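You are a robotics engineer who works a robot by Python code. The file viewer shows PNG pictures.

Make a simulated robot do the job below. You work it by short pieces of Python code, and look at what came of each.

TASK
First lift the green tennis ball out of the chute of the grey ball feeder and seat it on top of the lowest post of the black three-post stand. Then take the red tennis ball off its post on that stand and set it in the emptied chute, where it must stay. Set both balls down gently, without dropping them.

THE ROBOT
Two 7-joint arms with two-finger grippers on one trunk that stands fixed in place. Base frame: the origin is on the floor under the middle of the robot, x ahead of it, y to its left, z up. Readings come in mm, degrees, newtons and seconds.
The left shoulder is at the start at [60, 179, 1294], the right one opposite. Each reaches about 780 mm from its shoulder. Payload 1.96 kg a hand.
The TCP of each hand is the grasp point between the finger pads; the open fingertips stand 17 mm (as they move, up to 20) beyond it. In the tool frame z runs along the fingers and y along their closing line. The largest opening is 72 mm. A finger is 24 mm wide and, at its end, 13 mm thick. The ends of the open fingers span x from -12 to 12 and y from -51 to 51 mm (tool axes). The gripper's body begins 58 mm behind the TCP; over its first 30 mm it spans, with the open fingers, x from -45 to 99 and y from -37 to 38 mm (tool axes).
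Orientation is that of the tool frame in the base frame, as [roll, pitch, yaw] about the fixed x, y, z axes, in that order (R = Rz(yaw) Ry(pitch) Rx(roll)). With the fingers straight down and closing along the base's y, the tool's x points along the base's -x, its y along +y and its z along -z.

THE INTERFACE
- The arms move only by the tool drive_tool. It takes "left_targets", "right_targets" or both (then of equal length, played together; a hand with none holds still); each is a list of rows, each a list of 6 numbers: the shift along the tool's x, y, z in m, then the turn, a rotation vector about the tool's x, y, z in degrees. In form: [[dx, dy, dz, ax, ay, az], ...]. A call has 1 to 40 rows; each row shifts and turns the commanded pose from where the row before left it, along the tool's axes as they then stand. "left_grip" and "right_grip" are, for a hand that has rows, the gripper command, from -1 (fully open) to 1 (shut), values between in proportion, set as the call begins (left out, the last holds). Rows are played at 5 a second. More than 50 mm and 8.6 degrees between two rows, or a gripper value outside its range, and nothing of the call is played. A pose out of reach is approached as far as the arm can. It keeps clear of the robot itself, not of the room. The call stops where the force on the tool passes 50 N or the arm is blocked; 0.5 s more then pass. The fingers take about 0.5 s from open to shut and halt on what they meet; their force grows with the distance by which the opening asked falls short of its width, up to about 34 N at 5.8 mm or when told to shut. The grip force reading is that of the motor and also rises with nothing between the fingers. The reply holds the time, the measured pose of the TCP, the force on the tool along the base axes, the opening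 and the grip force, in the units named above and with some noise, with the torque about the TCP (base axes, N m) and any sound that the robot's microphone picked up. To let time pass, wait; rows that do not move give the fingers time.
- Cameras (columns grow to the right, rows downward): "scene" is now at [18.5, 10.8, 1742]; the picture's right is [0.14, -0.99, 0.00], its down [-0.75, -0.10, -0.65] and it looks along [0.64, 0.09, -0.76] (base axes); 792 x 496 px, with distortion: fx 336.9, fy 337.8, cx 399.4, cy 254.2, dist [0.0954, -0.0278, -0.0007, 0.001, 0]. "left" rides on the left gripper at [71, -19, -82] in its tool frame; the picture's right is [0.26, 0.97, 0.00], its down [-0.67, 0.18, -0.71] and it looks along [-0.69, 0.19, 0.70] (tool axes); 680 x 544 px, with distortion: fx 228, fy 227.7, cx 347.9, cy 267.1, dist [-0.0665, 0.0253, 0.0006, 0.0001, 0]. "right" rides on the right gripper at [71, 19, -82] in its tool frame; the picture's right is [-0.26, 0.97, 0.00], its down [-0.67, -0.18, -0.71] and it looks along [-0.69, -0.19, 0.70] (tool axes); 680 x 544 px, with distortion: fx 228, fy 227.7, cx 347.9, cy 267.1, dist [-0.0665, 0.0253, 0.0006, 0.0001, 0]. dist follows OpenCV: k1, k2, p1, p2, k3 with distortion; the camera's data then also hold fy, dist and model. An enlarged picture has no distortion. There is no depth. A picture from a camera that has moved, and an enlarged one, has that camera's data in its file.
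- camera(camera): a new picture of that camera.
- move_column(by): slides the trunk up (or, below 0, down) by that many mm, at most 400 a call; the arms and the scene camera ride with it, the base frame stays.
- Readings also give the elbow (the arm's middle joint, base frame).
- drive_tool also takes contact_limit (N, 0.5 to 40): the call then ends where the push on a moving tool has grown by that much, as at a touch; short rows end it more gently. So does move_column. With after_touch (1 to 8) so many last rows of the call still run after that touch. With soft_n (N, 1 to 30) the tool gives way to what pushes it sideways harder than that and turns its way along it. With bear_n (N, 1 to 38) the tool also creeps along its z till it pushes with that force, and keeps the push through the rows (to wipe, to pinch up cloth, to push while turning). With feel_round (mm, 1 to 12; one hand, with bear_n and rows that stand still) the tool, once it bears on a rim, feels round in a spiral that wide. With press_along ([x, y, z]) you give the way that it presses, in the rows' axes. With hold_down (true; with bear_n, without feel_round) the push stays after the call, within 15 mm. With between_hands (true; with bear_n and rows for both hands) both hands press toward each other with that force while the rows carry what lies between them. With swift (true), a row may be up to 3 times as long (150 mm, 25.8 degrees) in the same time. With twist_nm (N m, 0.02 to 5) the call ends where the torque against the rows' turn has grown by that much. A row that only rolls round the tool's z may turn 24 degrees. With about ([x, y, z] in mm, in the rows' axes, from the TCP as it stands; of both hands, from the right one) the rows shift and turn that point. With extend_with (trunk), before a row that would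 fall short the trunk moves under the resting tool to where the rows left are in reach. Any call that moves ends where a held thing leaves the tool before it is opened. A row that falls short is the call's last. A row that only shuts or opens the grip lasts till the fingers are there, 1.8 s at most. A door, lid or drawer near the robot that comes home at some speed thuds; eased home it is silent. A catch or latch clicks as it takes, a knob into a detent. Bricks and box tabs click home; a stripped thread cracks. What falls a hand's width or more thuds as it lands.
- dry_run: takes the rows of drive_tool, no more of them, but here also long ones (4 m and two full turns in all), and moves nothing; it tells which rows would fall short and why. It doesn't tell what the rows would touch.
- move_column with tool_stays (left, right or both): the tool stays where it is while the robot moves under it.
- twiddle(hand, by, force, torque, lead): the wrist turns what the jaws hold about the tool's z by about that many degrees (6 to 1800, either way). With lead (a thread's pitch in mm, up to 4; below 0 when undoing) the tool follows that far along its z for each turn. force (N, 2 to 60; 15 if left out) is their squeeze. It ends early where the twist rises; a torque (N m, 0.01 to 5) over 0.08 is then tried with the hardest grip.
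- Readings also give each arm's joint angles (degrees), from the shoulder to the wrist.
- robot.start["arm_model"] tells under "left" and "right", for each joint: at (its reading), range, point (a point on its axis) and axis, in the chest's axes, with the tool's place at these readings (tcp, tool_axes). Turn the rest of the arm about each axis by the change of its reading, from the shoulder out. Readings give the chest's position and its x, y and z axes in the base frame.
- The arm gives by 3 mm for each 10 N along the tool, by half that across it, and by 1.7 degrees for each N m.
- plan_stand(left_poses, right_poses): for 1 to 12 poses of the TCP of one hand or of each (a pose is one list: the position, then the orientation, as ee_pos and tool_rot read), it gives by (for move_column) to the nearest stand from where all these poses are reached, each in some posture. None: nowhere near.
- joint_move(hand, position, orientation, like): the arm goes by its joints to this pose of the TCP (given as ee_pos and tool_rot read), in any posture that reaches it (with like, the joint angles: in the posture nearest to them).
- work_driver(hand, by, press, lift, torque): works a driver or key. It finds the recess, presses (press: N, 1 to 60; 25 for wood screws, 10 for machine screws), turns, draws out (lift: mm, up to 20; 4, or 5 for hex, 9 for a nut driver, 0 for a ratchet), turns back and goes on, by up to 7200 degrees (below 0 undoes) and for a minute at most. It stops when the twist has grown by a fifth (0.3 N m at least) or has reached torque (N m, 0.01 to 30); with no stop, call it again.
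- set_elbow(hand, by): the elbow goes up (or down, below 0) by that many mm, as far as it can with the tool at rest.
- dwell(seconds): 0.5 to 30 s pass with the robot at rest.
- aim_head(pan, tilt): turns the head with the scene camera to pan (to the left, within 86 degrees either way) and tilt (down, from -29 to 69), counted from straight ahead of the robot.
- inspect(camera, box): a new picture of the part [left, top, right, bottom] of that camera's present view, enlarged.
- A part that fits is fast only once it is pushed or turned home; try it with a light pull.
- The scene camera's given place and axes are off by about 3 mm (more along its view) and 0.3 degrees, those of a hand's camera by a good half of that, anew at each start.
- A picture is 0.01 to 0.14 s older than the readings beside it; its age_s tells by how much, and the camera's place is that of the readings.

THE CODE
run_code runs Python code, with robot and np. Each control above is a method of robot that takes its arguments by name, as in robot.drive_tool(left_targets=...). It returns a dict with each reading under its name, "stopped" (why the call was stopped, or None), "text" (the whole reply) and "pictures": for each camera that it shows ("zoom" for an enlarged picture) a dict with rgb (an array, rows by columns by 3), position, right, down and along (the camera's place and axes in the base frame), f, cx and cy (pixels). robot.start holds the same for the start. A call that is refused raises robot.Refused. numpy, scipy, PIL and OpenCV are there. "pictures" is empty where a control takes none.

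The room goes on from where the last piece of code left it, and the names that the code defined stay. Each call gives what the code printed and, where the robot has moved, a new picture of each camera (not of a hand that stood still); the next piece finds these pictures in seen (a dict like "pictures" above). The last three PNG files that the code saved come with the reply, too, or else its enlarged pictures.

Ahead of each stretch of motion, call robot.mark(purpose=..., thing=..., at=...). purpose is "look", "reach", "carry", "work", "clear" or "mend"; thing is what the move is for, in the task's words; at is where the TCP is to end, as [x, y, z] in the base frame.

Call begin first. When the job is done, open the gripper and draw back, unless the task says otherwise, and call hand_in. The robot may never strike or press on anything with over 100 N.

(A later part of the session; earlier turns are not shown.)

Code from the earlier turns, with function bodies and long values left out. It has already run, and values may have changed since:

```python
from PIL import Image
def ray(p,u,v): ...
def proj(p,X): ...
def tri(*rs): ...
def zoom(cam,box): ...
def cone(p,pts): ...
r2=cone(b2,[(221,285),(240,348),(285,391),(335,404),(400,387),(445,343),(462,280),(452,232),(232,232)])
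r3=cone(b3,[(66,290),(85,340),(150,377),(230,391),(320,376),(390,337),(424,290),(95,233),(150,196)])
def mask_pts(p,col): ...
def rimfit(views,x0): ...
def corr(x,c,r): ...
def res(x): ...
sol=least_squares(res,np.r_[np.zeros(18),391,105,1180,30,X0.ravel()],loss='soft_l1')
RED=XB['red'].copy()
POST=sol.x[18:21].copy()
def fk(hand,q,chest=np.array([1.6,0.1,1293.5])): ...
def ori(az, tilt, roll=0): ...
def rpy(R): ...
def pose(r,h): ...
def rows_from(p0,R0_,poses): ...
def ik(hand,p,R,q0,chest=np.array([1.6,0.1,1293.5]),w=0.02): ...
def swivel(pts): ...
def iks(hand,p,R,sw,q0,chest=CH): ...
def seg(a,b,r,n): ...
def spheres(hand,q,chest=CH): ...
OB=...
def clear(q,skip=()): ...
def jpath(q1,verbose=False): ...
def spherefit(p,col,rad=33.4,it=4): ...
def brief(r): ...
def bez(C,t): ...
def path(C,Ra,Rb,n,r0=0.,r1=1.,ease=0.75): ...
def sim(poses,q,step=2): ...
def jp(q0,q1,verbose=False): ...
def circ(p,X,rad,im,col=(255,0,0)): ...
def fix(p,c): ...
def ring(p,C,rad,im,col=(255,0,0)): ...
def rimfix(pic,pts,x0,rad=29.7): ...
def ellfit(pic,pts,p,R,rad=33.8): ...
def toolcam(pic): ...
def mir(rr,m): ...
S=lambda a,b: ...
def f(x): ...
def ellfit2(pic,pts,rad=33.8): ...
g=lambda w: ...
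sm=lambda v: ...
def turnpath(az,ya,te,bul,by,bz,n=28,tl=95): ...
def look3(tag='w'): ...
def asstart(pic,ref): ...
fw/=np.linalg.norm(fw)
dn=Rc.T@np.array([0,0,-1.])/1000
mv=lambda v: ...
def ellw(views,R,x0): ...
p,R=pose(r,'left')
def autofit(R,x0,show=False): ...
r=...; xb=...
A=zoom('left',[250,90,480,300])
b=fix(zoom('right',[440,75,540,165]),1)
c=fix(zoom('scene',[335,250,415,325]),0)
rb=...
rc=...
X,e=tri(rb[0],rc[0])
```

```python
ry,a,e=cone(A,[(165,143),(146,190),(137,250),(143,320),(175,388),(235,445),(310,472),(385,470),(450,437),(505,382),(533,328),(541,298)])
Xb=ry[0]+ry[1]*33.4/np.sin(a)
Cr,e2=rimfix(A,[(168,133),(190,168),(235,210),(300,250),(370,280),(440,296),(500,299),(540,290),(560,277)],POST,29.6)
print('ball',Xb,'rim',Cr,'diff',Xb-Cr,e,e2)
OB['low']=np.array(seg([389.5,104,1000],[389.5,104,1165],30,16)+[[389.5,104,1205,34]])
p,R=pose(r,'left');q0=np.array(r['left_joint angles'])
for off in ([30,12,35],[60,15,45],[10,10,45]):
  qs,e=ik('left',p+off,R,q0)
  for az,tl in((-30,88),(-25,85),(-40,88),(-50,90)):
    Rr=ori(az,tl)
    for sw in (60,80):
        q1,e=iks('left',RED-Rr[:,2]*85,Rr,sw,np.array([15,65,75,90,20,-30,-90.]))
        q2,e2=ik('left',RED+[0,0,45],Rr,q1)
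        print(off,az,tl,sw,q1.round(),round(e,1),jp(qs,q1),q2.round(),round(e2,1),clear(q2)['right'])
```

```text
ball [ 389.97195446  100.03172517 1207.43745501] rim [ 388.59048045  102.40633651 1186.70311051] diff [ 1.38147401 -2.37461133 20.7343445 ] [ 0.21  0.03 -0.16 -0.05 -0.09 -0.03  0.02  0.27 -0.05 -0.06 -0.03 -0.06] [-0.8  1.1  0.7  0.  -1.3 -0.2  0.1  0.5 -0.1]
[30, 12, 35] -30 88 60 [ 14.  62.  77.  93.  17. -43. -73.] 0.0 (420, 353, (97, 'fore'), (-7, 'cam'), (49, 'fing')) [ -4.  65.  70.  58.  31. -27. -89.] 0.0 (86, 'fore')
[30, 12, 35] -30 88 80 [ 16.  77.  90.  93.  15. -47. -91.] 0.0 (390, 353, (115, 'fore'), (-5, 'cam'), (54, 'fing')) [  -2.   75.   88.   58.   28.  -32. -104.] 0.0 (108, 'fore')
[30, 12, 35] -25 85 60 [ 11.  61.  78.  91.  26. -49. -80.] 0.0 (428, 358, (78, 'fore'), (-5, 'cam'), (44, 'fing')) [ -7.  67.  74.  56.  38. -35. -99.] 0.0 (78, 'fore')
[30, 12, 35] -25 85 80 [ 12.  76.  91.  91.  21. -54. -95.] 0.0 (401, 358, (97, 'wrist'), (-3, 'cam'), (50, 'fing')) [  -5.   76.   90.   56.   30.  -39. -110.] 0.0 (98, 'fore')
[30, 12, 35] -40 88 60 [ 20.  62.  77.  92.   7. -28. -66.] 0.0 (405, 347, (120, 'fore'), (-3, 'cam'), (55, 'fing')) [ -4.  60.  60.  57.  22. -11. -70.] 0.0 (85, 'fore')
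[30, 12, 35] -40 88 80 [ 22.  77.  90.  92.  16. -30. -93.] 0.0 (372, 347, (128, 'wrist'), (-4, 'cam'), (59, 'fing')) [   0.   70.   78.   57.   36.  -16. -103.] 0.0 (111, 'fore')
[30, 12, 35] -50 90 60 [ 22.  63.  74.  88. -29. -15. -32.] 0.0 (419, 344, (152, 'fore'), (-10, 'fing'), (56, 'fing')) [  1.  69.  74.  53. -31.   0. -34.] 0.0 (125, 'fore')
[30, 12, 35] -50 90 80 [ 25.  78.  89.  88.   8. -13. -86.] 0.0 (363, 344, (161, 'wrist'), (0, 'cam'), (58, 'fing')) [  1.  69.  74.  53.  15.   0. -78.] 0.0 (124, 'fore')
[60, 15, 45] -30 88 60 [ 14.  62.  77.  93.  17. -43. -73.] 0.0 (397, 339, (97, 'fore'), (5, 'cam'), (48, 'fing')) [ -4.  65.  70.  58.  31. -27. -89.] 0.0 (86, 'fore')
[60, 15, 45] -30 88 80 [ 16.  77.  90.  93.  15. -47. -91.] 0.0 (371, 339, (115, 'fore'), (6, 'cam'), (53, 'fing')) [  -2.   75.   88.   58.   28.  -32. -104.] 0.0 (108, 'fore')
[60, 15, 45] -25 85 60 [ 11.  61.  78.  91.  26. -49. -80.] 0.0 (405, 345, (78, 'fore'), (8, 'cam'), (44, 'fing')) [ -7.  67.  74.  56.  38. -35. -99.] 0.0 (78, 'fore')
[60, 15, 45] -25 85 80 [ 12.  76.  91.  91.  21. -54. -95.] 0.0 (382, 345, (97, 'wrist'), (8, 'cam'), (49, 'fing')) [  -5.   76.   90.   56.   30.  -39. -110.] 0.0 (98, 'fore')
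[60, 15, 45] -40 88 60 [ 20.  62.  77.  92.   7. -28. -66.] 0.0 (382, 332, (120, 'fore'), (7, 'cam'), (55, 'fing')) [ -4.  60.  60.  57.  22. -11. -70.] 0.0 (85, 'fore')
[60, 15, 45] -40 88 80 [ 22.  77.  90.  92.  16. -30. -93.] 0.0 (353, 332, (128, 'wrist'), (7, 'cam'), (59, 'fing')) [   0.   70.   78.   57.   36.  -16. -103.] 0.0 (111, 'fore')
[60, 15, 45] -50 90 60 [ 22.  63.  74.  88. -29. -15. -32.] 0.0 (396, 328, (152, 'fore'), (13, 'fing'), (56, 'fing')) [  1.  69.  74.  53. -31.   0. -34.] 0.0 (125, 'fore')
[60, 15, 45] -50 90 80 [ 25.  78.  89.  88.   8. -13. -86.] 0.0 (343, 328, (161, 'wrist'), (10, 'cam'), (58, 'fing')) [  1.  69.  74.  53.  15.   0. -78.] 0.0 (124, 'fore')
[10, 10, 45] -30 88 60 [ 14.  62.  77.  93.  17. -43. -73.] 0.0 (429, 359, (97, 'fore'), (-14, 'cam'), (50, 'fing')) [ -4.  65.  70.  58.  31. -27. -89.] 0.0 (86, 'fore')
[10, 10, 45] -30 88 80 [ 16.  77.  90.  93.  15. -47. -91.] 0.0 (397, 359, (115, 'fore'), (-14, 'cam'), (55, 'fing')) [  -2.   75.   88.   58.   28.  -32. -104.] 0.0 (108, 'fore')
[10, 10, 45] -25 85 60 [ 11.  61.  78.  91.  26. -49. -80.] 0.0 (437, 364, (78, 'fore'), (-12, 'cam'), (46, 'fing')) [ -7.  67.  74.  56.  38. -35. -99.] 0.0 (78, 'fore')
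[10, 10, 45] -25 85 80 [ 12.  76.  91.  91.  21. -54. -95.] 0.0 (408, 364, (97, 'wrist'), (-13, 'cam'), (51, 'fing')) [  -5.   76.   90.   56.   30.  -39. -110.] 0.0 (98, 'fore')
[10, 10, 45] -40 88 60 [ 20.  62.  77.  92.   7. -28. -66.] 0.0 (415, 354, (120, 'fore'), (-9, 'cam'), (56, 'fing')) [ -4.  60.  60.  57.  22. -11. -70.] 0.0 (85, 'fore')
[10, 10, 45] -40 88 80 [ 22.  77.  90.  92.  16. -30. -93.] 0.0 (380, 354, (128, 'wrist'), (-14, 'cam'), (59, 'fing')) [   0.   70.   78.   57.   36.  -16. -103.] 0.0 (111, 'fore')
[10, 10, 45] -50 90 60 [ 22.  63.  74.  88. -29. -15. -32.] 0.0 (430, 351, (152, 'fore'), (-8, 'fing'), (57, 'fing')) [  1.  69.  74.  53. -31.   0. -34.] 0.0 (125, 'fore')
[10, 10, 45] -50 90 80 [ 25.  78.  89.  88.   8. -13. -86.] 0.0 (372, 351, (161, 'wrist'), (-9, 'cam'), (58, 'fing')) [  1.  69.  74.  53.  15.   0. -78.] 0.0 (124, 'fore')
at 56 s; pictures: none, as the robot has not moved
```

```python
RED=np.array([665.,-216.3,1351])
Rr=ori(-30,86);preR=RED-Rr[:,2]*80
ps=path([p,p+[15,45,105],np.array([520,90,1385.]),preR-Rr[:,2]*45+[0,25,5],preR],R,Rr,22,0.1,0.95)
qq=sim(ps,r['left_joint angles'],1)
rows=rows_from(p,R,ps);print(np.linalg.norm(np.array(rows)[:,:3],axis=1).max())
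print(robot.dry_run(left_targets=rows_from(p,R,ps+[(RED,Rr),(RED+[0,0,45],Rr)]))['text'])
```

```text
0 [ 386.  112. 1237.] [  92.   74.   70.  134.   40.   43. -137.] 0.0 {'right': (247, 'upper'), 'tower': (268, 'fing'), 'low': (8, 'fing'), 'redpost': (365, 'fing'), 'cup': (216, 'fing'), 'tray': (184, 'fing')}
1 [ 388.  114. 1243.] [  92.   73.   71.  134.   40.   43. -136.] 0.0 {'right': (247, 'upper'), 'tower': (267, 'fing'), 'low': (11, 'fing'), 'redpost': (367, 'fing'), 'cup': (221, 'fing'), 'tray': (186, 'fing')}
2 [ 390.  117. 1251.] [  93.   72.   72.  134.   41.   44. -135.] 0.0 {'right': (247, 'upper'), 'tower': (264, 'fing'), 'low': (15, 'fing'), 'redpost': (368, 'fing'), 'cup': (228, 'fing'), 'tray': (188, 'fing')}
3 [ 394.  120. 1262.] [  93.   71.   74.  133.   41.   44. -133.] 0.0 {'right': (247, 'upper'), 'tower': (259, 'fing'), 'low': (21, 'fing'), 'redpost': (368, 'fing'), 'cup': (237, 'fing'), 'tray': (192, 'fing')}
4 [ 400.  122. 1277.] [  93.   69.   76.  132.   43.   45. -131.] 0.0 {'right': (247, 'upper'), 'tower': (252, 'fing'), 'low': (31, 'cam'), 'redpost': (366, 'fing'), 'cup': (246, 'fing'), 'tray': (196, 'fing')}
5 [ 411.  121. 1294.] [  93.   68.   80.  131.   45.   43. -129.] 0.0 {'right': (235, 'fing'), 'tower': (243, 'fing'), 'low': (25, 'cam'), 'redpost': (361, 'fing'), 'cup': (253, 'cam'), 'tray': (201, 'fing')}
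6 [ 426.  114. 1312.] [  91.   67.   83.  130.   48.   39. -128.] 0.0 {'right': (220, 'fing'), 'tower': (233, 'fing'), 'low': (18, 'cam'), 'redpost': (349, 'fing'), 'cup': (255, 'cam'), 'tray': (201, 'cam')}
7 [ 444.  101. 1329.] [  88.   67.   87.  129.   52.   33. -128.] 0.0 {'right': (204, 'fing'), 'tower': (223, 'fing'), 'low': (9, 'cam'), 'redpost': (331, 'fing'), 'cup': (250, 'cam'), 'tray': (196, 'cam')}
8 [ 464.   80. 1342.] [  84.   69.   90.  128.   56.   24. -130.] 0.0 {'right': (192, 'fing'), 'tower': (217, 'fing'), 'low': (3, 'cam'), 'redpost': (307, 'fing'), 'cup': (239, 'cam'), 'tray': (193, 'cam')}
9 [ 484.   54. 1352.] [  78.   76.   95.  127.   59.   10. -134.] 0.0 {'right': (185, 'fing'), 'tower': (217, 'fing'), 'low': (6, 'cam'), 'redpost': (280, 'fing'), 'cup': (224, 'cam'), 'tray': (194, 'cam')}
10 [ 502.   25. 1359.] [  68.   87.  100.  125.   52.   -8. -133.] 0.0 {'right': (177, 'fing'), 'tower': (223, 'fing'), 'low': (21, 'cam'), 'redpost': (244, 'fing'), 'cup': (207, 'cam'), 'tray': (199, 'cam')}
11 [ 519.   -6. 1363.] [  59.   93.  104.  123.   42.  -22. -128.] 0.0 {'right': (160, 'wrist'), 'tower': (236, 'fing'), 'low': (44, 'cam'), 'redpost': (208, 'fing'), 'cup': (190, 'cam'), 'tray': (209, 'cam')}
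12 [ 534.  -37. 1365.] [  49.   95.  106.  120.   33.  -33. -123.] 0.0 {'right': (138, 'wrist'), 'tower': (252, 'fing'), 'low': (67, 'cam'), 'redpost': (175, 'fing'), 'cup': (174, 'cam'), 'tray': (222, 'cam')}
13 [ 546.  -66. 1365.] [  41.   96.  106.  116.   28.  -40. -120.] 0.0 {'right': (115, 'wrist'), 'tower': (271, 'fing'), 'low': (64, 'fore'), 'redpost': (145, 'fing'), 'cup': (161, 'cam'), 'tray': (238, 'cam')}
14 [ 557.  -92. 1364.] [  34.   95.  106.  111.   23.  -45. -117.] 0.0 {'right': (101, 'wrist'), 'tower': (269, 'fore'), 'low': (56, 'fore'), 'redpost': (120, 'fing'), 'cup': (152, 'cam'), 'tray': (239, 'fore')}
15 [ 566. -115. 1363.] [  28.   94.  106.  107.   21.  -49. -115.] 0.0 {'right': (94, 'wrist'), 'tower': (265, 'fore'), 'low': (49, 'fore'), 'redpost': (99, 'fing'), 'cup': (145, 'cam'), 'tray': (231, 'fore')}
16 [ 574. -134. 1362.] [  23.   93.  106.  102.   19.  -51. -114.] 0.0 {'right': (94, 'wrist'), 'tower': (264, 'fore'), 'low': (38, 'fore'), 'redpost': (84, 'fing'), 'cup': (142, 'cam'), 'tray': (227, 'fore')}
17 [ 580. -148. 1360.] [  19.   93.  105.   99.   17.  -52. -113.] 0.0 {'right': (97, 'wrist'), 'tower': (265, 'fore'), 'low': (31, 'fore'), 'redpost': (73, 'fing'), 'cup': (139, 'cam'), 'tray': (225, 'fore')}
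18 [ 585. -159. 1359.] [  17.   93.  105.   96.   17.  -52. -113.] 0.0 {'right': (102, 'wrist'), 'tower': (267, 'fore'), 'low': (27, 'fore'), 'redpost': (66, 'fing'), 'cup': (138, 'cam'), 'tray': (225, 'fore')}
19 [ 589. -167. 1358.] [  15.   93.  105.   93.   16.  -51. -113.] 0.0 {'right': (106, 'wrist'), 'tower': (268, 'fore'), 'low': (25, 'fore'), 'redpost': (61, 'fing'), 'cup': (138, 'cam'), 'tray': (224, 'fore')}
20 [ 593. -172. 1357.] [  14.   92.  105.   92.   16.  -51. -113.] 0.0 {'right': (110, 'wrist'), 'tower': (269, 'fore'), 'low': (24, 'fore'), 'redpost': (58, 'fing'), 'cup': (138, 'cam'), 'tray': (224, 'fore')}
21 [ 596. -176. 1357.] [  13.   92.  105.   90.   16.  -50. -113.] 0.0 {'right': (113, 'wrist'), 'tower': (269, 'fore'), 'low': (23, 'fore'), 'redpost': (55, 'fing'), 'cup': (138, 'cam'), 'tray': (223, 'fore')}
0.035251861338333176
every row is in reach
at 56 s; pictures: scene
```

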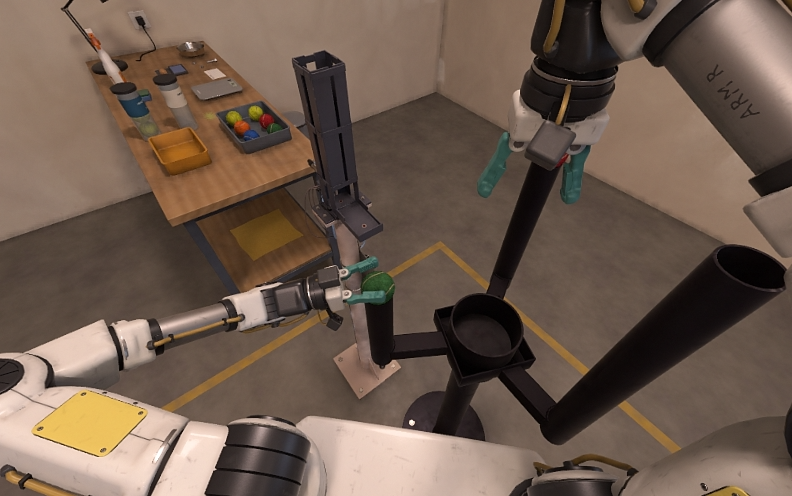

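```python
for mid in ([430,135,1340],[450,135,1340],[440,125,1365],[460,125,1360]):
  mid=np.array(mid,float);Rm=ori(-66,90)
  ps=path([p,p+[0,15,50],mid],R,Rm,8)
  q=q0.copy();cm=[]
  for a,b in ps:q,e=ik('left',a,b,q);cm.append(clear(q)['low'][0])
  for az,tl,sw in((-30,86,50),(-30,86,60),(-35,84,50)):
    Rr=ori(az,tl)
    q1,e=iks('left',RED-Rr[:,2]*80,Rr,sw,np.array([15,65,75,90,20,-30,-90.]))
    print(mid,cm,q.round(),az,tl,sw,q1.round(),jp(q,q1))
Rr=ori(-30,86)
q1,e=iks('left',RED-Rr[:,2]*80,Rr,50,np.array([15,65,75,90,20,-30,-90.]))
T0=np.array([638.9,185.2,1145.5]);Rg=ori(45,30)
ps=[(RED-Rr[:,2]*d,Rr) for d in(60,40,20,0)]+path([RED,RED+[0,0,90],np.array([630,-80,1420.]),T0+[-45,-75,150],T0+[-3,-3,45]],Rr,Rg,24,0.15,0.92)+[(T0,Rg)]
_=sim(ps,q1,2)
```

```text
[ 430.  135. 1340.] [7, 14, 26, 36, 41, 47, 52, 54] [  96.   59.   88.  127.   47.   43. -120.] -30 86 50 [ 10.  54.  69.  90.  22. -38. -67.] (407, 353, (80, 'fore'), (10, 'cam'), (46, 'fing'))
[ 430.  135. 1340.] [7, 14, 26, 36, 41, 47, 52, 54] [  96.   59.   88.  127.   47.   43. -120.] -30 86 60 [ 13.  61.  77.  90.  22. -41. -77.] (393, 353, (92, 'fore'), (17, 'cam'), (48, 'fing'))
[ 430.  135. 1340.] [7, 14, 26, 36, 41, 47, 52, 54] [  96.   59.   88.  127.   47.   43. -120.] -35 84 50 [ 14.  54.  70.  90.  22. -30. -68.] (396, 350, (86, 'fore'), (13, 'cam'), (50, 'fing'))
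[ 450.  135. 1340.] [7, 15, 26, 34, 39, 46, 51, 53] [  91.   59.   86.  123.   47.   43. -119.] -30 86 50 [ 10.  54.  69.  90.  22. -38. -67.] (395, 344, (80, 'fore'), (17, 'cam'), (45, 'fing'))
[ 450.  135. 1340.] [7, 15, 26, 34, 39, 46, 51, 53] [  91.   59.   86.  123.   47.   43. -119.] -30 86 60 [ 13.  61.  77.  90.  22. -41. -77.] (382, 344, (92, 'fore'), (23, 'cam'), (48, 'fing'))
[ 450.  135. 1340.] [7, 15, 26, 34, 39, 46, 51, 53] [  91.   59.   86.  123.   47.   43. -119.] -35 84 50 [ 14.  54.  70.  90.  22. -30. -68.] (384, 341, (86, 'fore'), (19, 'cam'), (50, 'fing'))
[ 440.  125. 1365.] [8, 16, 31, 33, 39, 49, 55, 59] [  94.   57.   91.  125.   49.   43. -116.] -30 86 50 [ 10.  54.  69.  90.  22. -38. -67.] (386, 339, (80, 'fore'), (22, 'cam'), (47, 'fing'))
[ 440.  125. 1365.] [8, 16, 31, 33, 39, 49, 55, 59] [  94.   57.   91.  125.   49.   43. -116.] -30 86 60 [ 13.  61.  77.  90.  22. -41. -77.] (373, 339, (92, 'fore'), (30, 'cam'), (50, 'fing'))
[ 440.  125. 1365.] [8, 16, 31, 33, 39, 49, 55, 59] [  94.   57.   91.  125.   49.   43. -116.] -35 84 50 [ 14.  54.  70.  90.  22. -30. -68.] (375, 336, (86, 'fore'), (25, 'cam'), (51, 'fing'))
[ 460.  125. 1360.] [8, 16, 30, 30, 37, 46, 53, 57] [  89.   57.   88.  121.   48.   43. -116.] -30 86 50 [ 10.  54.  69.  90.  22. -38. -67.] (376, 331, (80, 'fore'), (27, 'cam'), (46, 'fing'))
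[ 460.  125. 1360.] [8, 16, 30, 30, 37, 46, 53, 57] [  89.   57.   88.  121.   48.   43. -116.] -30 86 60 [ 13.  61.  77.  90.  22. -41. -77.] (363, 331, (92, 'fore'), (33, 'cam'), (49, 'fing'))
[ 460.  125. 1360.] [8, 16, 30, 30, 37, 46, 53, 57] [  89.   57.   88.  121.   48.   43. -116.] -35 84 50 [ 14.  54.  70.  90.  22. -30. -68.] (365, 327, (86, 'fore'), (29, 'cam'), (51, 'fing'))
0 [ 613. -186. 1355.] [  7.  57.  67.  84.  22. -36. -69.] 0.0 {'right': (85, 'fore'), 'tower': (301, 'fore'), 'low': (133, 'fore'), 'redpost': (40, 'fing'), 'cup': (141, 'cam'), 'tray': (309, 'cam')}
2 [ 648. -206. 1352.] [ -1.  62.  63.  69.  25. -30. -74.] 0.0 {'right': (91, 'fore'), 'tower': (298, 'fore'), 'low': (118, 'fore'), 'redpost': (22, 'fing'), 'cup': (151, 'cam'), 'tray': (303, 'fore')}
4 [ 665. -216. 1356.] [ -6.  64.  61.  60.  28. -26. -78.] 0.0 {'right': (87, 'fore'), 'tower': (302, 'fore'), 'low': (112, 'fore'), 'redpost': (25, 'fing'), 'cup': (163, 'cam'), 'tray': (302, 'fore')}
6 [ 664. -213. 1371.] [ -6.  62.  60.  60.  32. -26. -80.] 0.0 {'right': (79, 'fore'), 'tower': (304, 'fore'), 'low': (122, 'fore'), 'redpost': (35, 'fing'), 'cup': (176, 'cam'), 'tray': (311, 'fore')}
8 [ 660. -197. 1391.] [ -3.  58.  61.  64.  35. -25. -80.] 0.0 {'right': (76, 'fore'), 'tower': (301, 'fore'), 'low': (140, 'fore'), 'redpost': (47, 'cam'), 'cup': (191, 'cam'), 'tray': (322, 'fore')}
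10 [ 651. -158. 1401.] [  6.  53.  64.  74.  35. -26. -77.] 0.0 {'right': (77, 'fore'), 'tower': (295, 'fore'), 'low': (160, 'fore'), 'redpost': (58, 'fing'), 'cup': (197, 'cam'), 'tray': (305, 'cam')}
12 [ 640. -103. 1392.] [ 14.  45.  64.  84.  48. -31. -77.] 0.0 {'right': (73, 'fore'), 'tower': (275, 'fing'), 'low': (174, 'fore'), 'redpost': (74, 'fing'), 'cup': (197, 'cam'), 'tray': (280, 'cam')}
14 [ 629.  -40. 1367.] [ 20.  39.  65.  90.  68. -39. -82.] 0.0 {'right': (73, 'fore'), 'tower': (221, 'fing'), 'low': (169, 'cam'), 'redpost': (108, 'fing'), 'cup': (197, 'cam'), 'tray': (246, 'fing')}
16 [ 621.   24. 1332.] [ 23.  40.  66.  89.  86. -51. -88.] 0.0 {'right': (90, 'fore'), 'tower': (170, 'fing'), 'low': (144, 'cam'), 'redpost': (159, 'fing'), 'cup': (199, 'cam'), 'tray': (181, 'fing')}
18 [ 618.   80. 1292.] [ 23.  45.  64.  83.  97. -63. -91.] 0.0 {'right': (125, 'fore'), 'tower': (134, 'fing'), 'low': (127, 'cam'), 'redpost': (204, 'cam'), 'cup': (201, 'cam'), 'tray': (127, 'fing')}
20 [ 620.  124. 1255.] [ 23.  50.  61.  77. 102. -70. -92.] 0.0 {'right': (164, 'fore'), 'tower': (109, 'fing'), 'low': (118, 'cam'), 'redpost': (220, 'cam'), 'cup': (201, 'cam'), 'tray': (86, 'fing')}
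22 [ 625.  154. 1226.] [ 23.  55.  59.  72. 103. -73. -93.] 0.0 {'right': (194, 'fore'), 'tower': (93, 'fing'), 'low': (116, 'cam'), 'redpost': (234, 'cam'), 'cup': (201, 'cam'), 'tray': (59, 'fing')}
24 [ 630.  171. 1206.] [ 24.  57.  57.  71. 102. -71. -94.] 0.0 {'right': (209, 'fore'), 'tower': (80, 'fing'), 'low': (114, 'cam'), 'redpost': (247, 'cam'), 'cup': (200, 'cam'), 'tray': (42, 'fing')}
26 [ 634.  179. 1195.] [ 24.  58.  57.  71. 101. -69. -94.] 0.0 {'right': (217, 'fore'), 'tower': (72, 'fing'), 'low': (115, 'cam'), 'redpost': (254, 'cam'), 'cup': (199, 'cam'), 'tray': (33, 'fing')}
28 [ 639.  185. 1146.] [ 23.  63.  53.  71.  98. -65. -91.] 0.0 {'right': (234, 'fore'), 'tower': (65, 'fing'), 'low': (104, 'fore'), 'redpost': (259, 'cam'), 'cup': (176, 'cam'), 'tray': (-4, 'fing')}
at 56 s; pictures: none, as the robot has not moved
```

```python
mid=np.array([462,122,1368.]);Rm=ori(-66,90)
ps=path([p,p+[-3,18,55],mid],R,Rm,8)
robot.mark(purpose='clear',thing='green tennis ball',at=[float(x) for x in mid])
r=robot.drive_tool(left_targets=rows_from(p,R,ps),left_grip=-1);brief(r)
Rr=ori(-30,86);preR=RED-Rr[:,2]*80
q1,e=iks('left',preR,Rr,58,np.array([13,61,77,90,22,-41,-77.]))
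chk=jp(np.array(r['left_joint angles']),q1);print(chk)
assert not r['stopped'] and chk[3][0]>25
robot.mark(purpose='reach',thing='red tennis ball',at=[float(x) for x in RED])
r=robot.joint_move(hand='left',position=[float(x) for x in preR],orientation=[float(x) for x in rpy(Rr)],like=[float(x) for x in q1]);brief(r)
A=zoom('left',[270,70,440,230]);b=fix(zoom('right',[440,75,540,165]),1)
print(ellfit2(A,mask_pts(A,'r')))
```

```text
t 58.3 stop None p [460.3, 123.3, 1366.6] rot [90.0, 89.5, 24.1] F [-0.6, -0.8, 0.4] open 71.2 ff 0.1 q [89.3, 57.0, 89.5, 120.7, 48.5, 41.7, -115.8] elb [97.9, 406.0, 1440.4] chest [2.6, 0.9, 1293.0]
    left joints allow a turn about the tool's z of : [140.0, -300.0]
(361, 328, (90, 'fore'), (36, 'cam'), (49, 'fing'))
t 61.4 stop None p [596.6, -175.8, 1356.5] rot [-180.0, 86.0, 150.0] F [-0.7, -0.3, -0.3] open 71.2 ff 0.1 q [12.6, 58.6, 74.6, 90.6, 22.5, -40.4, -74.0] elb [299.0, 196.2, 1426.7] chest [1.7, -0.6, 1292.3]
(array([-2.7,  5.1, 81.1, 33.9]), 0.08)
at 61 s; pictures: scene, left, 206_zoom.png, 207_zoom.png
```

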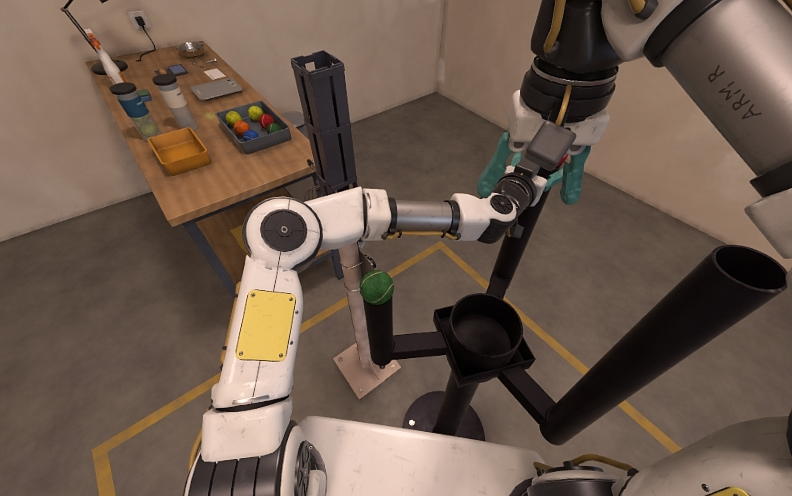

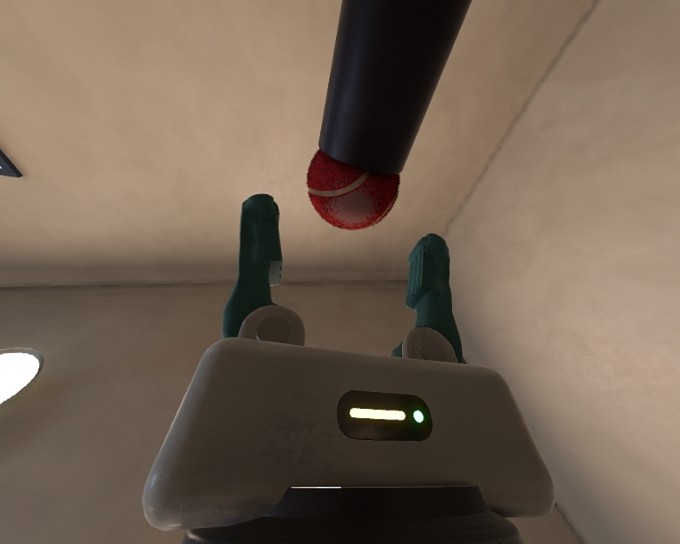

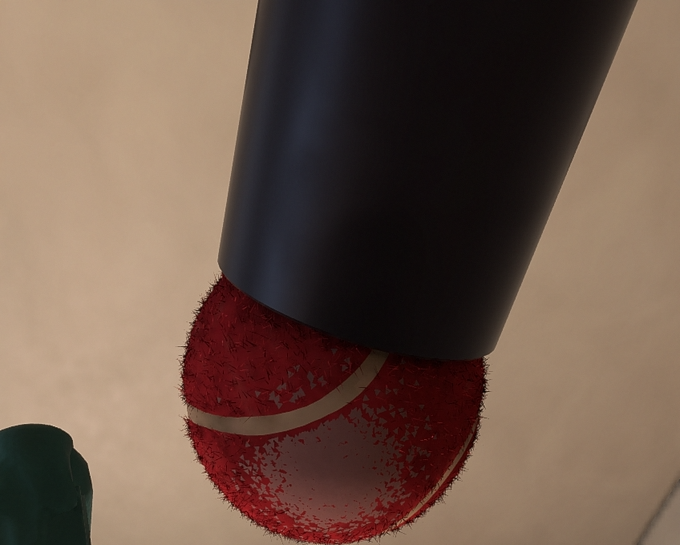

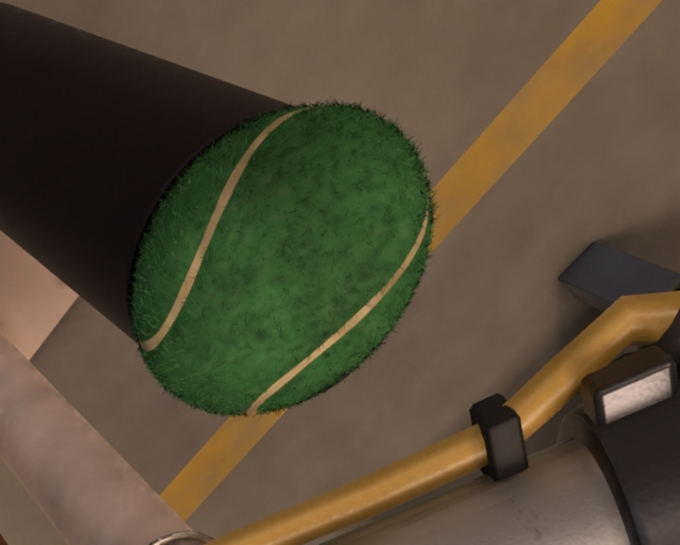

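```python
p,R=pose(r,'left');TA=toolcam(A)
pts=[(221,277),(197,315),(184,360),(184,410),(198,455),(228,497),(272,529),(330,543),(385,535),(430,508),(465,462),(484,405),(486,365)]
ry,a,e=cone(TA,pts);Xt=ry[0]+ry[1]*33.4/np.sin(a);print(Xt,e,p+R@Xt)
ry2,a2_,e=cone(A,pts);X,e=tri(ry2,corr(sol.x,1,r2[0]),corr(sol.x,2,r3[0]));print(X,e,R.T@(X-p),np.linalg.norm(X-ry2[0])*np.sin(a2_))
xb=autofit(R,np.array([389.6,103.4,1205,33.5]))
```

```text
[-0.61271499  4.87272646 78.0789719 ] [-0.06 -0.    0.03  0.07  0.05 -0.05 -0.06 -0.06  0.06  0.07 -0.04 -0.03
  0.03] [ 666.52703609 -210.54585324 1351.66470869]
[ 662.57114872 -212.57184905 1352.1044322 ] [3.2, 2.0, 1.3] [-0.88305188  1.14021894 75.64127499] 33.09164466926749
ball fw -0.7 lat -2.7 up 20.0 r 33.3
at 61 s; pictures: 209_zoom.png, 210_zoom.png
```

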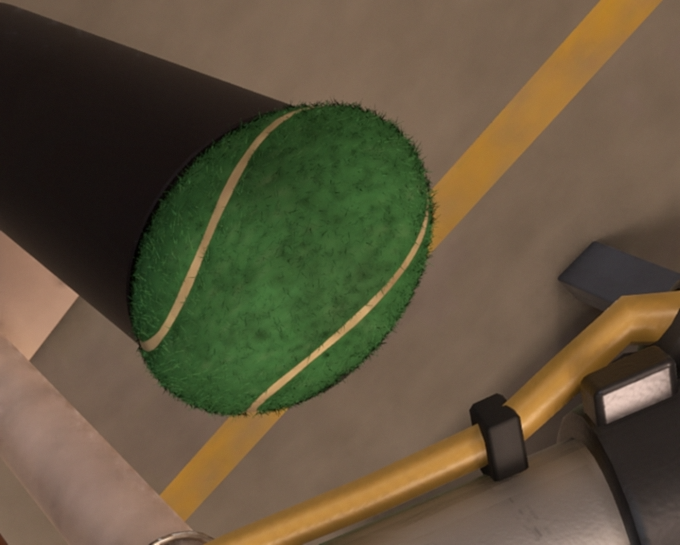

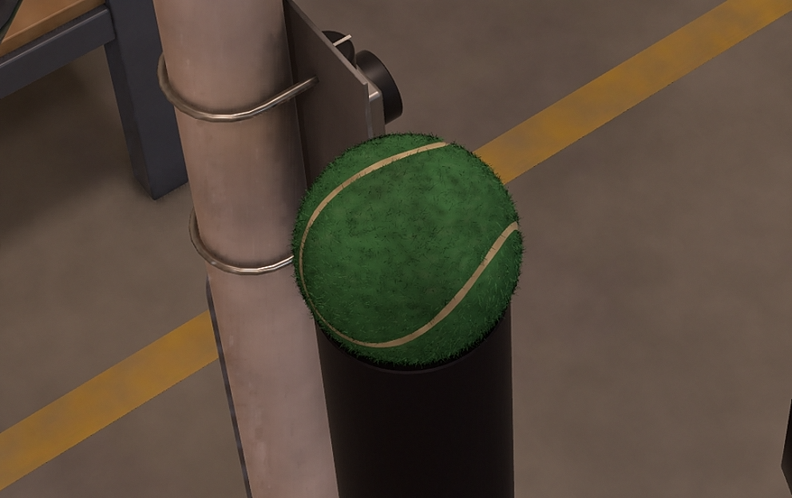

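```python
zs=np.array([6,13,16,15,12,8,4.5,2]);fr=np.array([.2,.35,.3,.15,0,0,0,0])
rows=[[float(-0.001*f_),float(0.0033*f_),float(z_/1000),0,0,0] for z_,f_ in zip(zs,fr)]
t_=robot.dry_run(left_targets=rows)['text'];print(t_);assert t_.startswith('every')
r=robot.drive_tool(left_targets=rows);brief(r)
A=zoom('left',[260,150,450,340]);print(ellfit2(A,mask_pts(A,'r')))
b=zoom('right',[290,290,370,360])
```

```text
every row is in reach
t 63.5 stop None p [663.3, -212.1, 1352.0] rot [179.6, 85.9, 149.8] F [-0.8, 1.1, 1.8] open 71.2 ff 1.0 q [-3.1, 65.8, 66.3, 62.6, 26.4, -28.5, -80.9] elb [310.4, 135.8, 1392.8] chest [1.6, -0.5, 1292.3]
    left joints allow a turn about the tool's z of : [330.0, -320.0]
(array([-42.9,  -2. ,  66.1,  36.7]), 0.35)
at 63 s; pictures: scene, left, 213_zoom.png, 214_zoom.png
```

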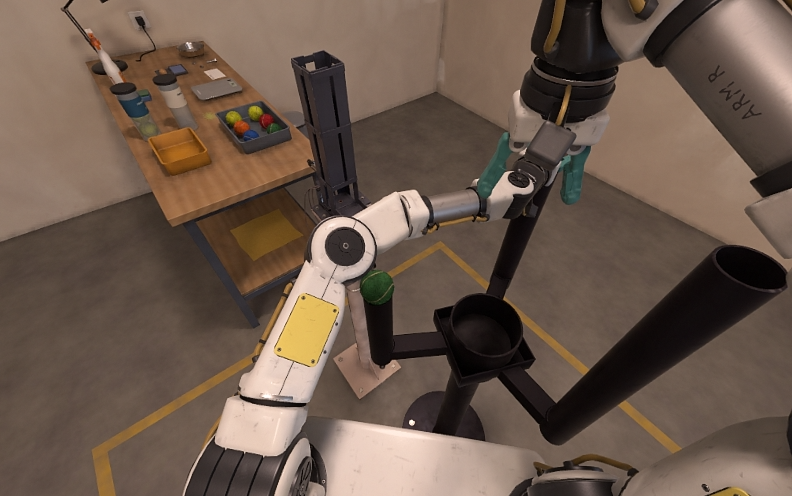

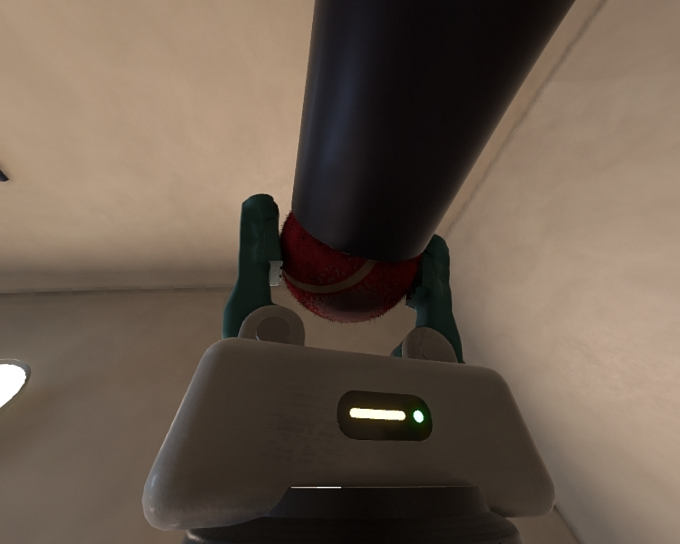

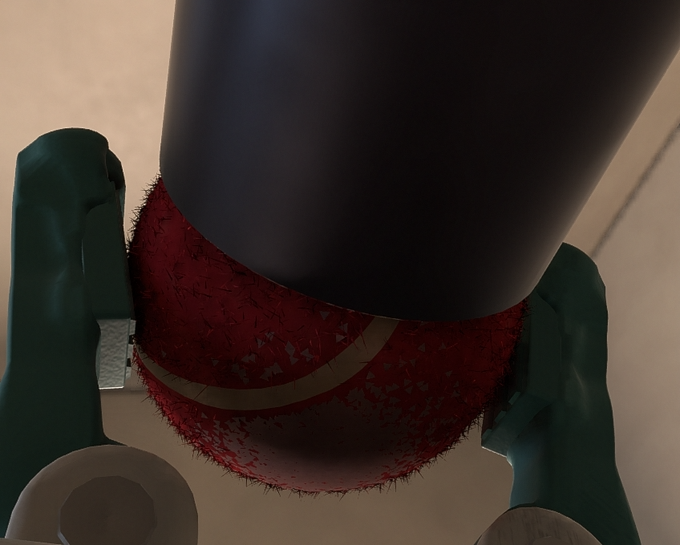

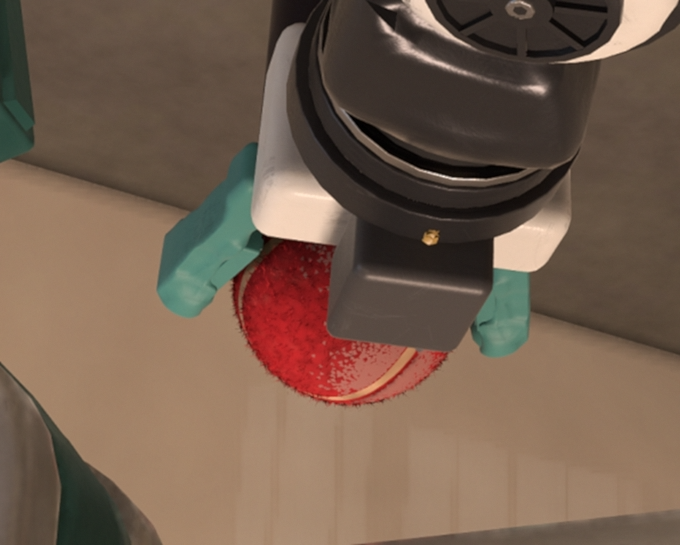

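```python
TA=toolcam(A)
ry,a,e=cone(TA,[(160,180),(143,215),(131,260),(137,365),(160,410),(205,456),(260,482),(330,492),(395,479),(450,446),(490,400),(520,340)])
Xt=ry[0]+ry[1]*33.4/np.sin(a);print(Xt,e)
assert abs(Xt[0])<4 and abs(Xt[1]-1.4)<3 and -7<Xt[2]<4
r=robot.drive_tool(left_targets=[[0]*6],left_grip=1);brief(r)
A=zoom('left',[260,150,450,340])
```

```text
[-1.43910187  1.67127715  2.0784607 ] [ 0.08 -0.1  -0.22  0.09  0.15  0.16 -0.05 -0.09 -0.06 -0.1  -0.12  0.25]
t 65.0 stop None p [663.9, -212.3, 1349.8] rot [178.9, 85.9, 149.1] F [-0.5, 0.7, -0.5] open 42.9 ff 25.4 q [-3.3, 65.8, 66.1, 62.6, 26.4, -28.7, -80.7] elb [308.8, 131.0, 1390.8] chest [2.0, -0.9, 1292.3]
    left_mean force : [0.0, 0.4, 0.28]
    right_mean force : [-0.04, -0.02, 0.12]
    left joints allow a turn about the tool's z of : [330.0, -320.0]
at 65 s; pictures: scene, left, 217_zoom.png
```

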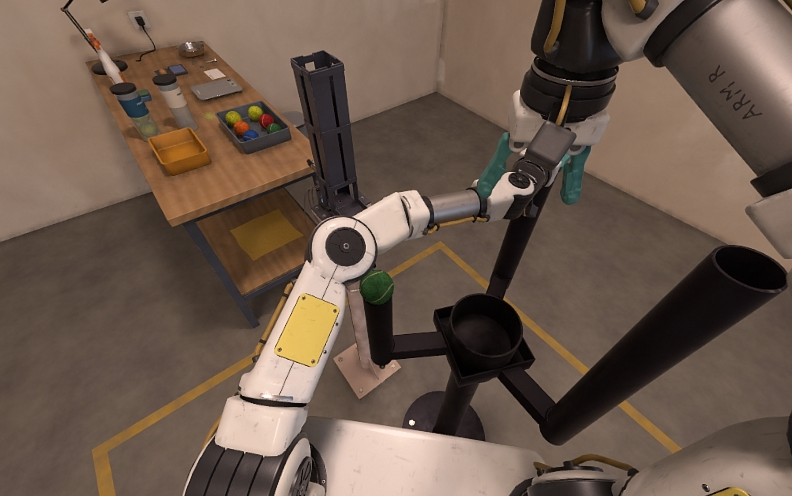

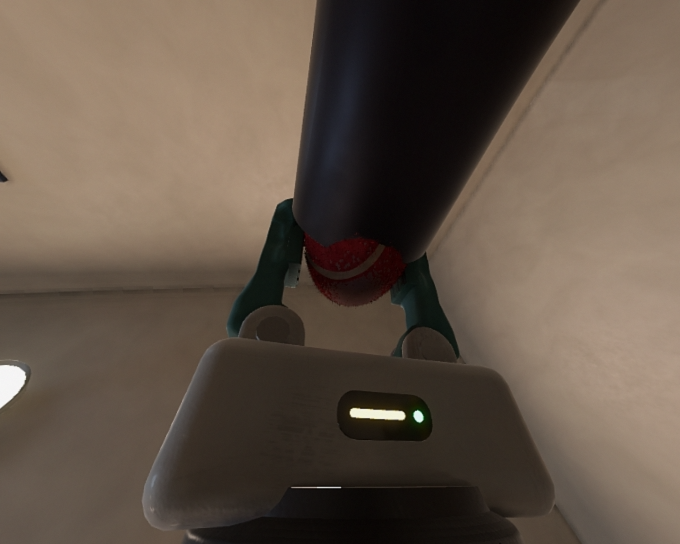

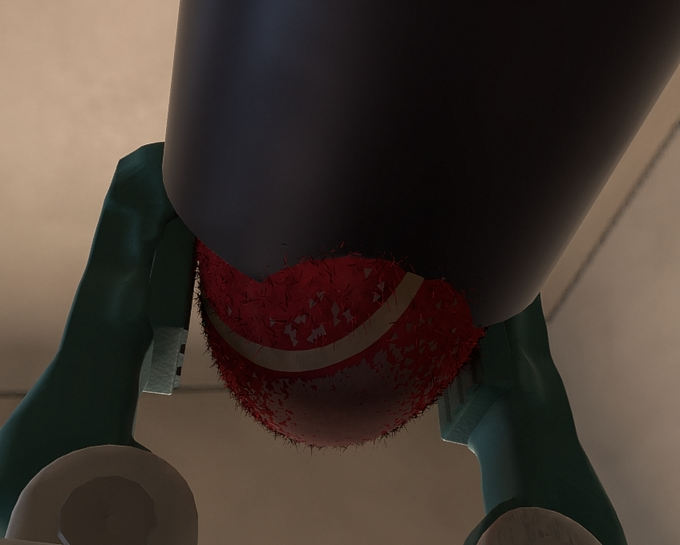

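```python
p,R=pose(r,'left')
T0=np.array([638.9,185.2,1145.5])
robot.mark(purpose='carry',thing='red tennis ball',at=[643.0,190.0,1148.0])
dn=R.T@np.array([0,0,-1.])/1000
r=robot.drive_tool(left_targets=[mv(-dn*d) for d in (2,6,11,11,6)]);brief(r)
A=zoom('left',[250,120,460,340]);print(ellfit2(A,mask_pts(A,'r')))
Image.fromarray((255*(A['rgb']/255.)**0.55).astype(np.uint8)).save('y0.png')
```

```text
t 66.4 stop None p [664.1, -212.5, 1387.8] rot [178.1, 85.7, 148.3] F [0.4, -0.1, -0.6] open 40.6 ff 28.2 q [-4.5, 62.3, 65.9, 59.4, 36.6, -26.6, -88.9] elb [302.2, 128.8, 1402.9] chest [2.1, -1.0, 1292.6]
    left joints allow a turn about the tool's z of : [330.0, -320.0]
(array([-8.6,  0.4, 41.1, 24.2]), 0.47)
at 66 s; pictures: scene, left, y0.png
```

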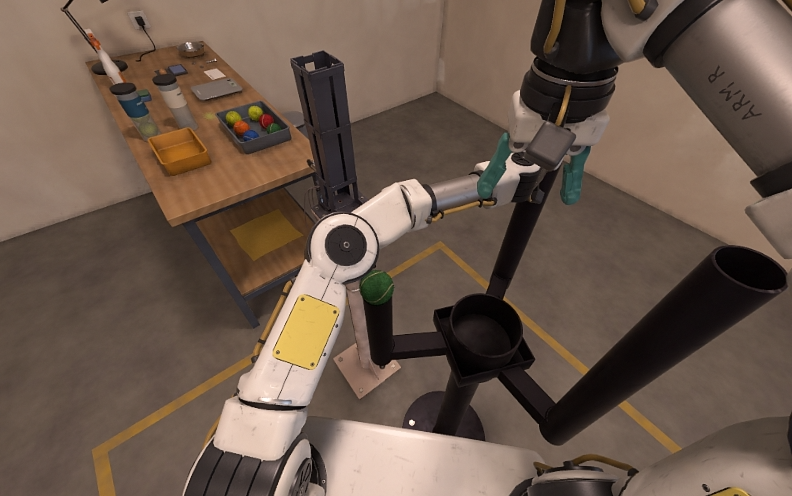

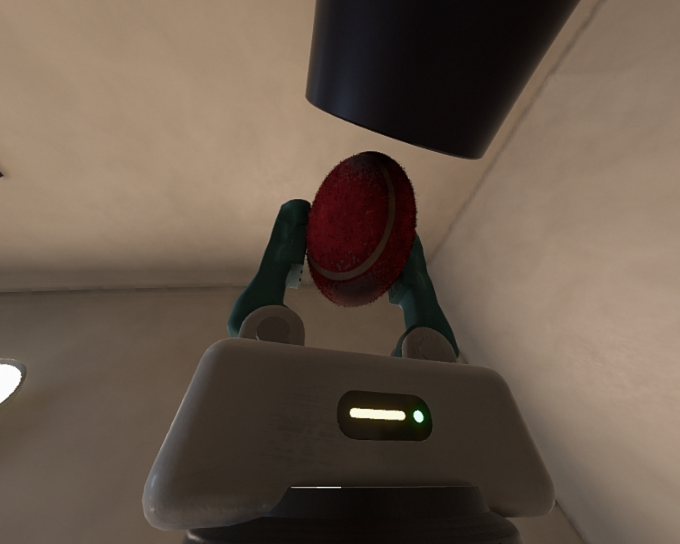

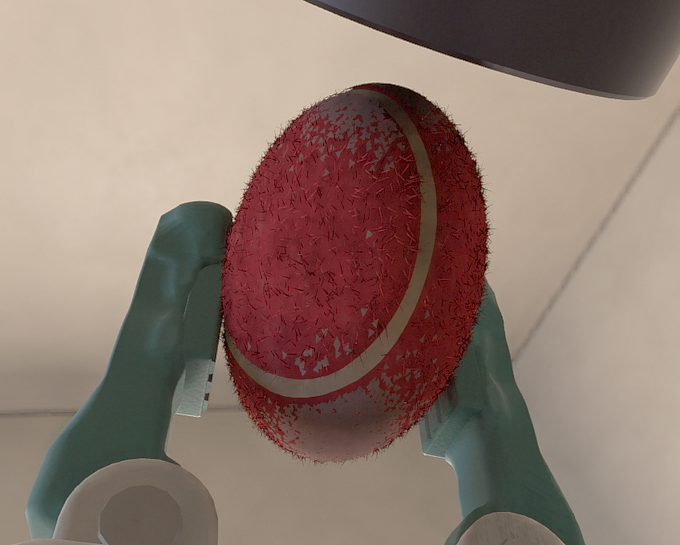

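```python
xr,e=ellfit2(A,[(380,83),(330,96),(280,135),(243,195),(224,270),(225,350),(245,415),(285,453),(330,461),(380,448),(425,412),(465,350),(485,270),(484,190),(460,130),(425,97)],33.4);print(xr,e)
off=np.array([xr[0],0,xr[2]])
p,R=pose(r,'left');Rg=ori(45,30)
# where the green ball lay, from the same camera: TCP then + its offset in the hand
Gt=np.array([638.9,185.2,1145.4])+Rg@np.array([1.5,0,-0.5]);print('rest place',Gt)
TT=Gt-Rg@off+np.array([0.7,0.7,0])*1.0;print('tcp',TT)
ps=path([p,p+[-8,40,18],np.array([625,-40,1400.]),TT+[-45,-75,150],TT+[-2,-2,40]],R,Rg,22,0.05,0.92)
_=sim(ps+[(TT,Rg)],r['left_joint angles'],2)
rows=rows_from(p,R,ps);print(np.linalg.norm(np.array(rows)[:,:3],axis=1).max(),np.linalg.norm(np.array(rows)[:,3:],axis=1).max())
print(robot.dry_run(left_targets=rows_from(p,R,ps+[(TT,Rg),(TT-Rg[:,2]*120,Rg)]))['text'])
```

```text
[12.8  1.5  1.2 22.3] 0.15
rest place [ 637.80466465  184.10466465 1145.0830127 ]
tcp [ 645.91876776  192.21876776 1152.52224319]
0 [ 663. -207. 1390.] [ -4.  62.  66.  60.  37. -26. -89.] 0.0 {'right': (81, 'fore'), 'tower': (299, 'fore'), 'low': (126, 'fore'), 'redpost': (40, 'cam'), 'cup': (192, 'cam'), 'tray': (314, 'fore')}
2 [ 660. -192. 1393.] [  0.  60.  67.  65.  35. -27. -87.] 0.0 {'right': (84, 'fore'), 'tower': (292, 'fore'), 'low': (133, 'fore'), 'redpost': (48, 'fing'), 'cup': (193, 'cam'), 'tray': (316, 'fore')}
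4 [ 654. -163. 1395.] [  6.  57.  69.  72.  39. -30. -85.] 0.0 {'right': (82, 'fore'), 'tower': (289, 'fore'), 'low': (148, 'fore'), 'redpost': (50, 'fing'), 'cup': (193, 'cam'), 'tray': (308, 'cam')}
6 [ 644. -116. 1389.] [ 14.  51.  70.  81.  48. -35. -85.] 0.0 {'right': (77, 'fore'), 'tower': (286, 'fing'), 'low': (167, 'fore'), 'redpost': (63, 'fing'), 'cup': (194, 'cam'), 'tray': (288, 'cam')}
8 [ 634.  -55. 1373.] [ 21.  46.  72.  87.  63. -43. -87.] 0.0 {'right': (76, 'fore'), 'tower': (234, 'fing'), 'low': (176, 'fore'), 'redpost': (96, 'fing'), 'cup': (198, 'cam'), 'tray': (260, 'fing')}
10 [ 626.   13. 1344.] [ 25.  45.  73.  88.  79. -55. -90.] 0.0 {'right': (90, 'fore'), 'tower': (177, 'fing'), 'low': (153, 'cam'), 'redpost': (149, 'fing'), 'cup': (204, 'cam'), 'tray': (196, 'fing')}
12 [ 622.   76. 1306.] [ 26.  49.  72.  83.  90. -66. -92.] 0.0 {'right': (127, 'fore'), 'tower': (133, 'fing'), 'low': (133, 'cam'), 'redpost': (203, 'cam'), 'cup': (209, 'cam'), 'tray': (139, 'fing')}
14 [ 625.  126. 1266.] [ 26.  54.  69.  76.  95. -73. -93.] 0.0 {'right': (171, 'fore'), 'tower': (103, 'fing'), 'low': (122, 'cam'), 'redpost': (222, 'cam'), 'cup': (210, 'cam'), 'tray': (95, 'fing')}
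16 [ 631.  159. 1232.] [ 25.  59.  66.  70.  97. -76. -95.] 0.0 {'right': (205, 'fore'), 'tower': (84, 'fing'), 'low': (121, 'cam'), 'redpost': (239, 'cam'), 'cup': (211, 'cam'), 'tray': (64, 'fing')}
18 [ 638.  178. 1210.] [ 26.  62.  64.  69.  96. -75. -95.] 0.0 {'right': (225, 'fore'), 'tower': (70, 'fing'), 'low': (121, 'cam'), 'redpost': (252, 'cam'), 'cup': (210, 'cam'), 'tray': (46, 'fing')}
20 [ 642.  187. 1197.] [ 26.  63.  63.  68.  95. -73. -96.] 0.0 {'right': (234, 'fore'), 'tower': (62, 'fing'), 'low': (122, 'cam'), 'redpost': (260, 'cam'), 'cup': (209, 'cam'), 'tray': (36, 'fing')}
22 [ 646.  192. 1153.] [ 26.  67.  60.  68.  92. -69. -93.] 0.0 {'right': (247, 'upper'), 'tower': (56, 'fing'), 'low': (109, 'fore'), 'redpost': (263, 'cam'), 'cup': (187, 'cam'), 'tray': (-2, 'fing')}
0.03761233682008842 10.28303584633163
every row is in reach
at 66 s; pictures: scene
```

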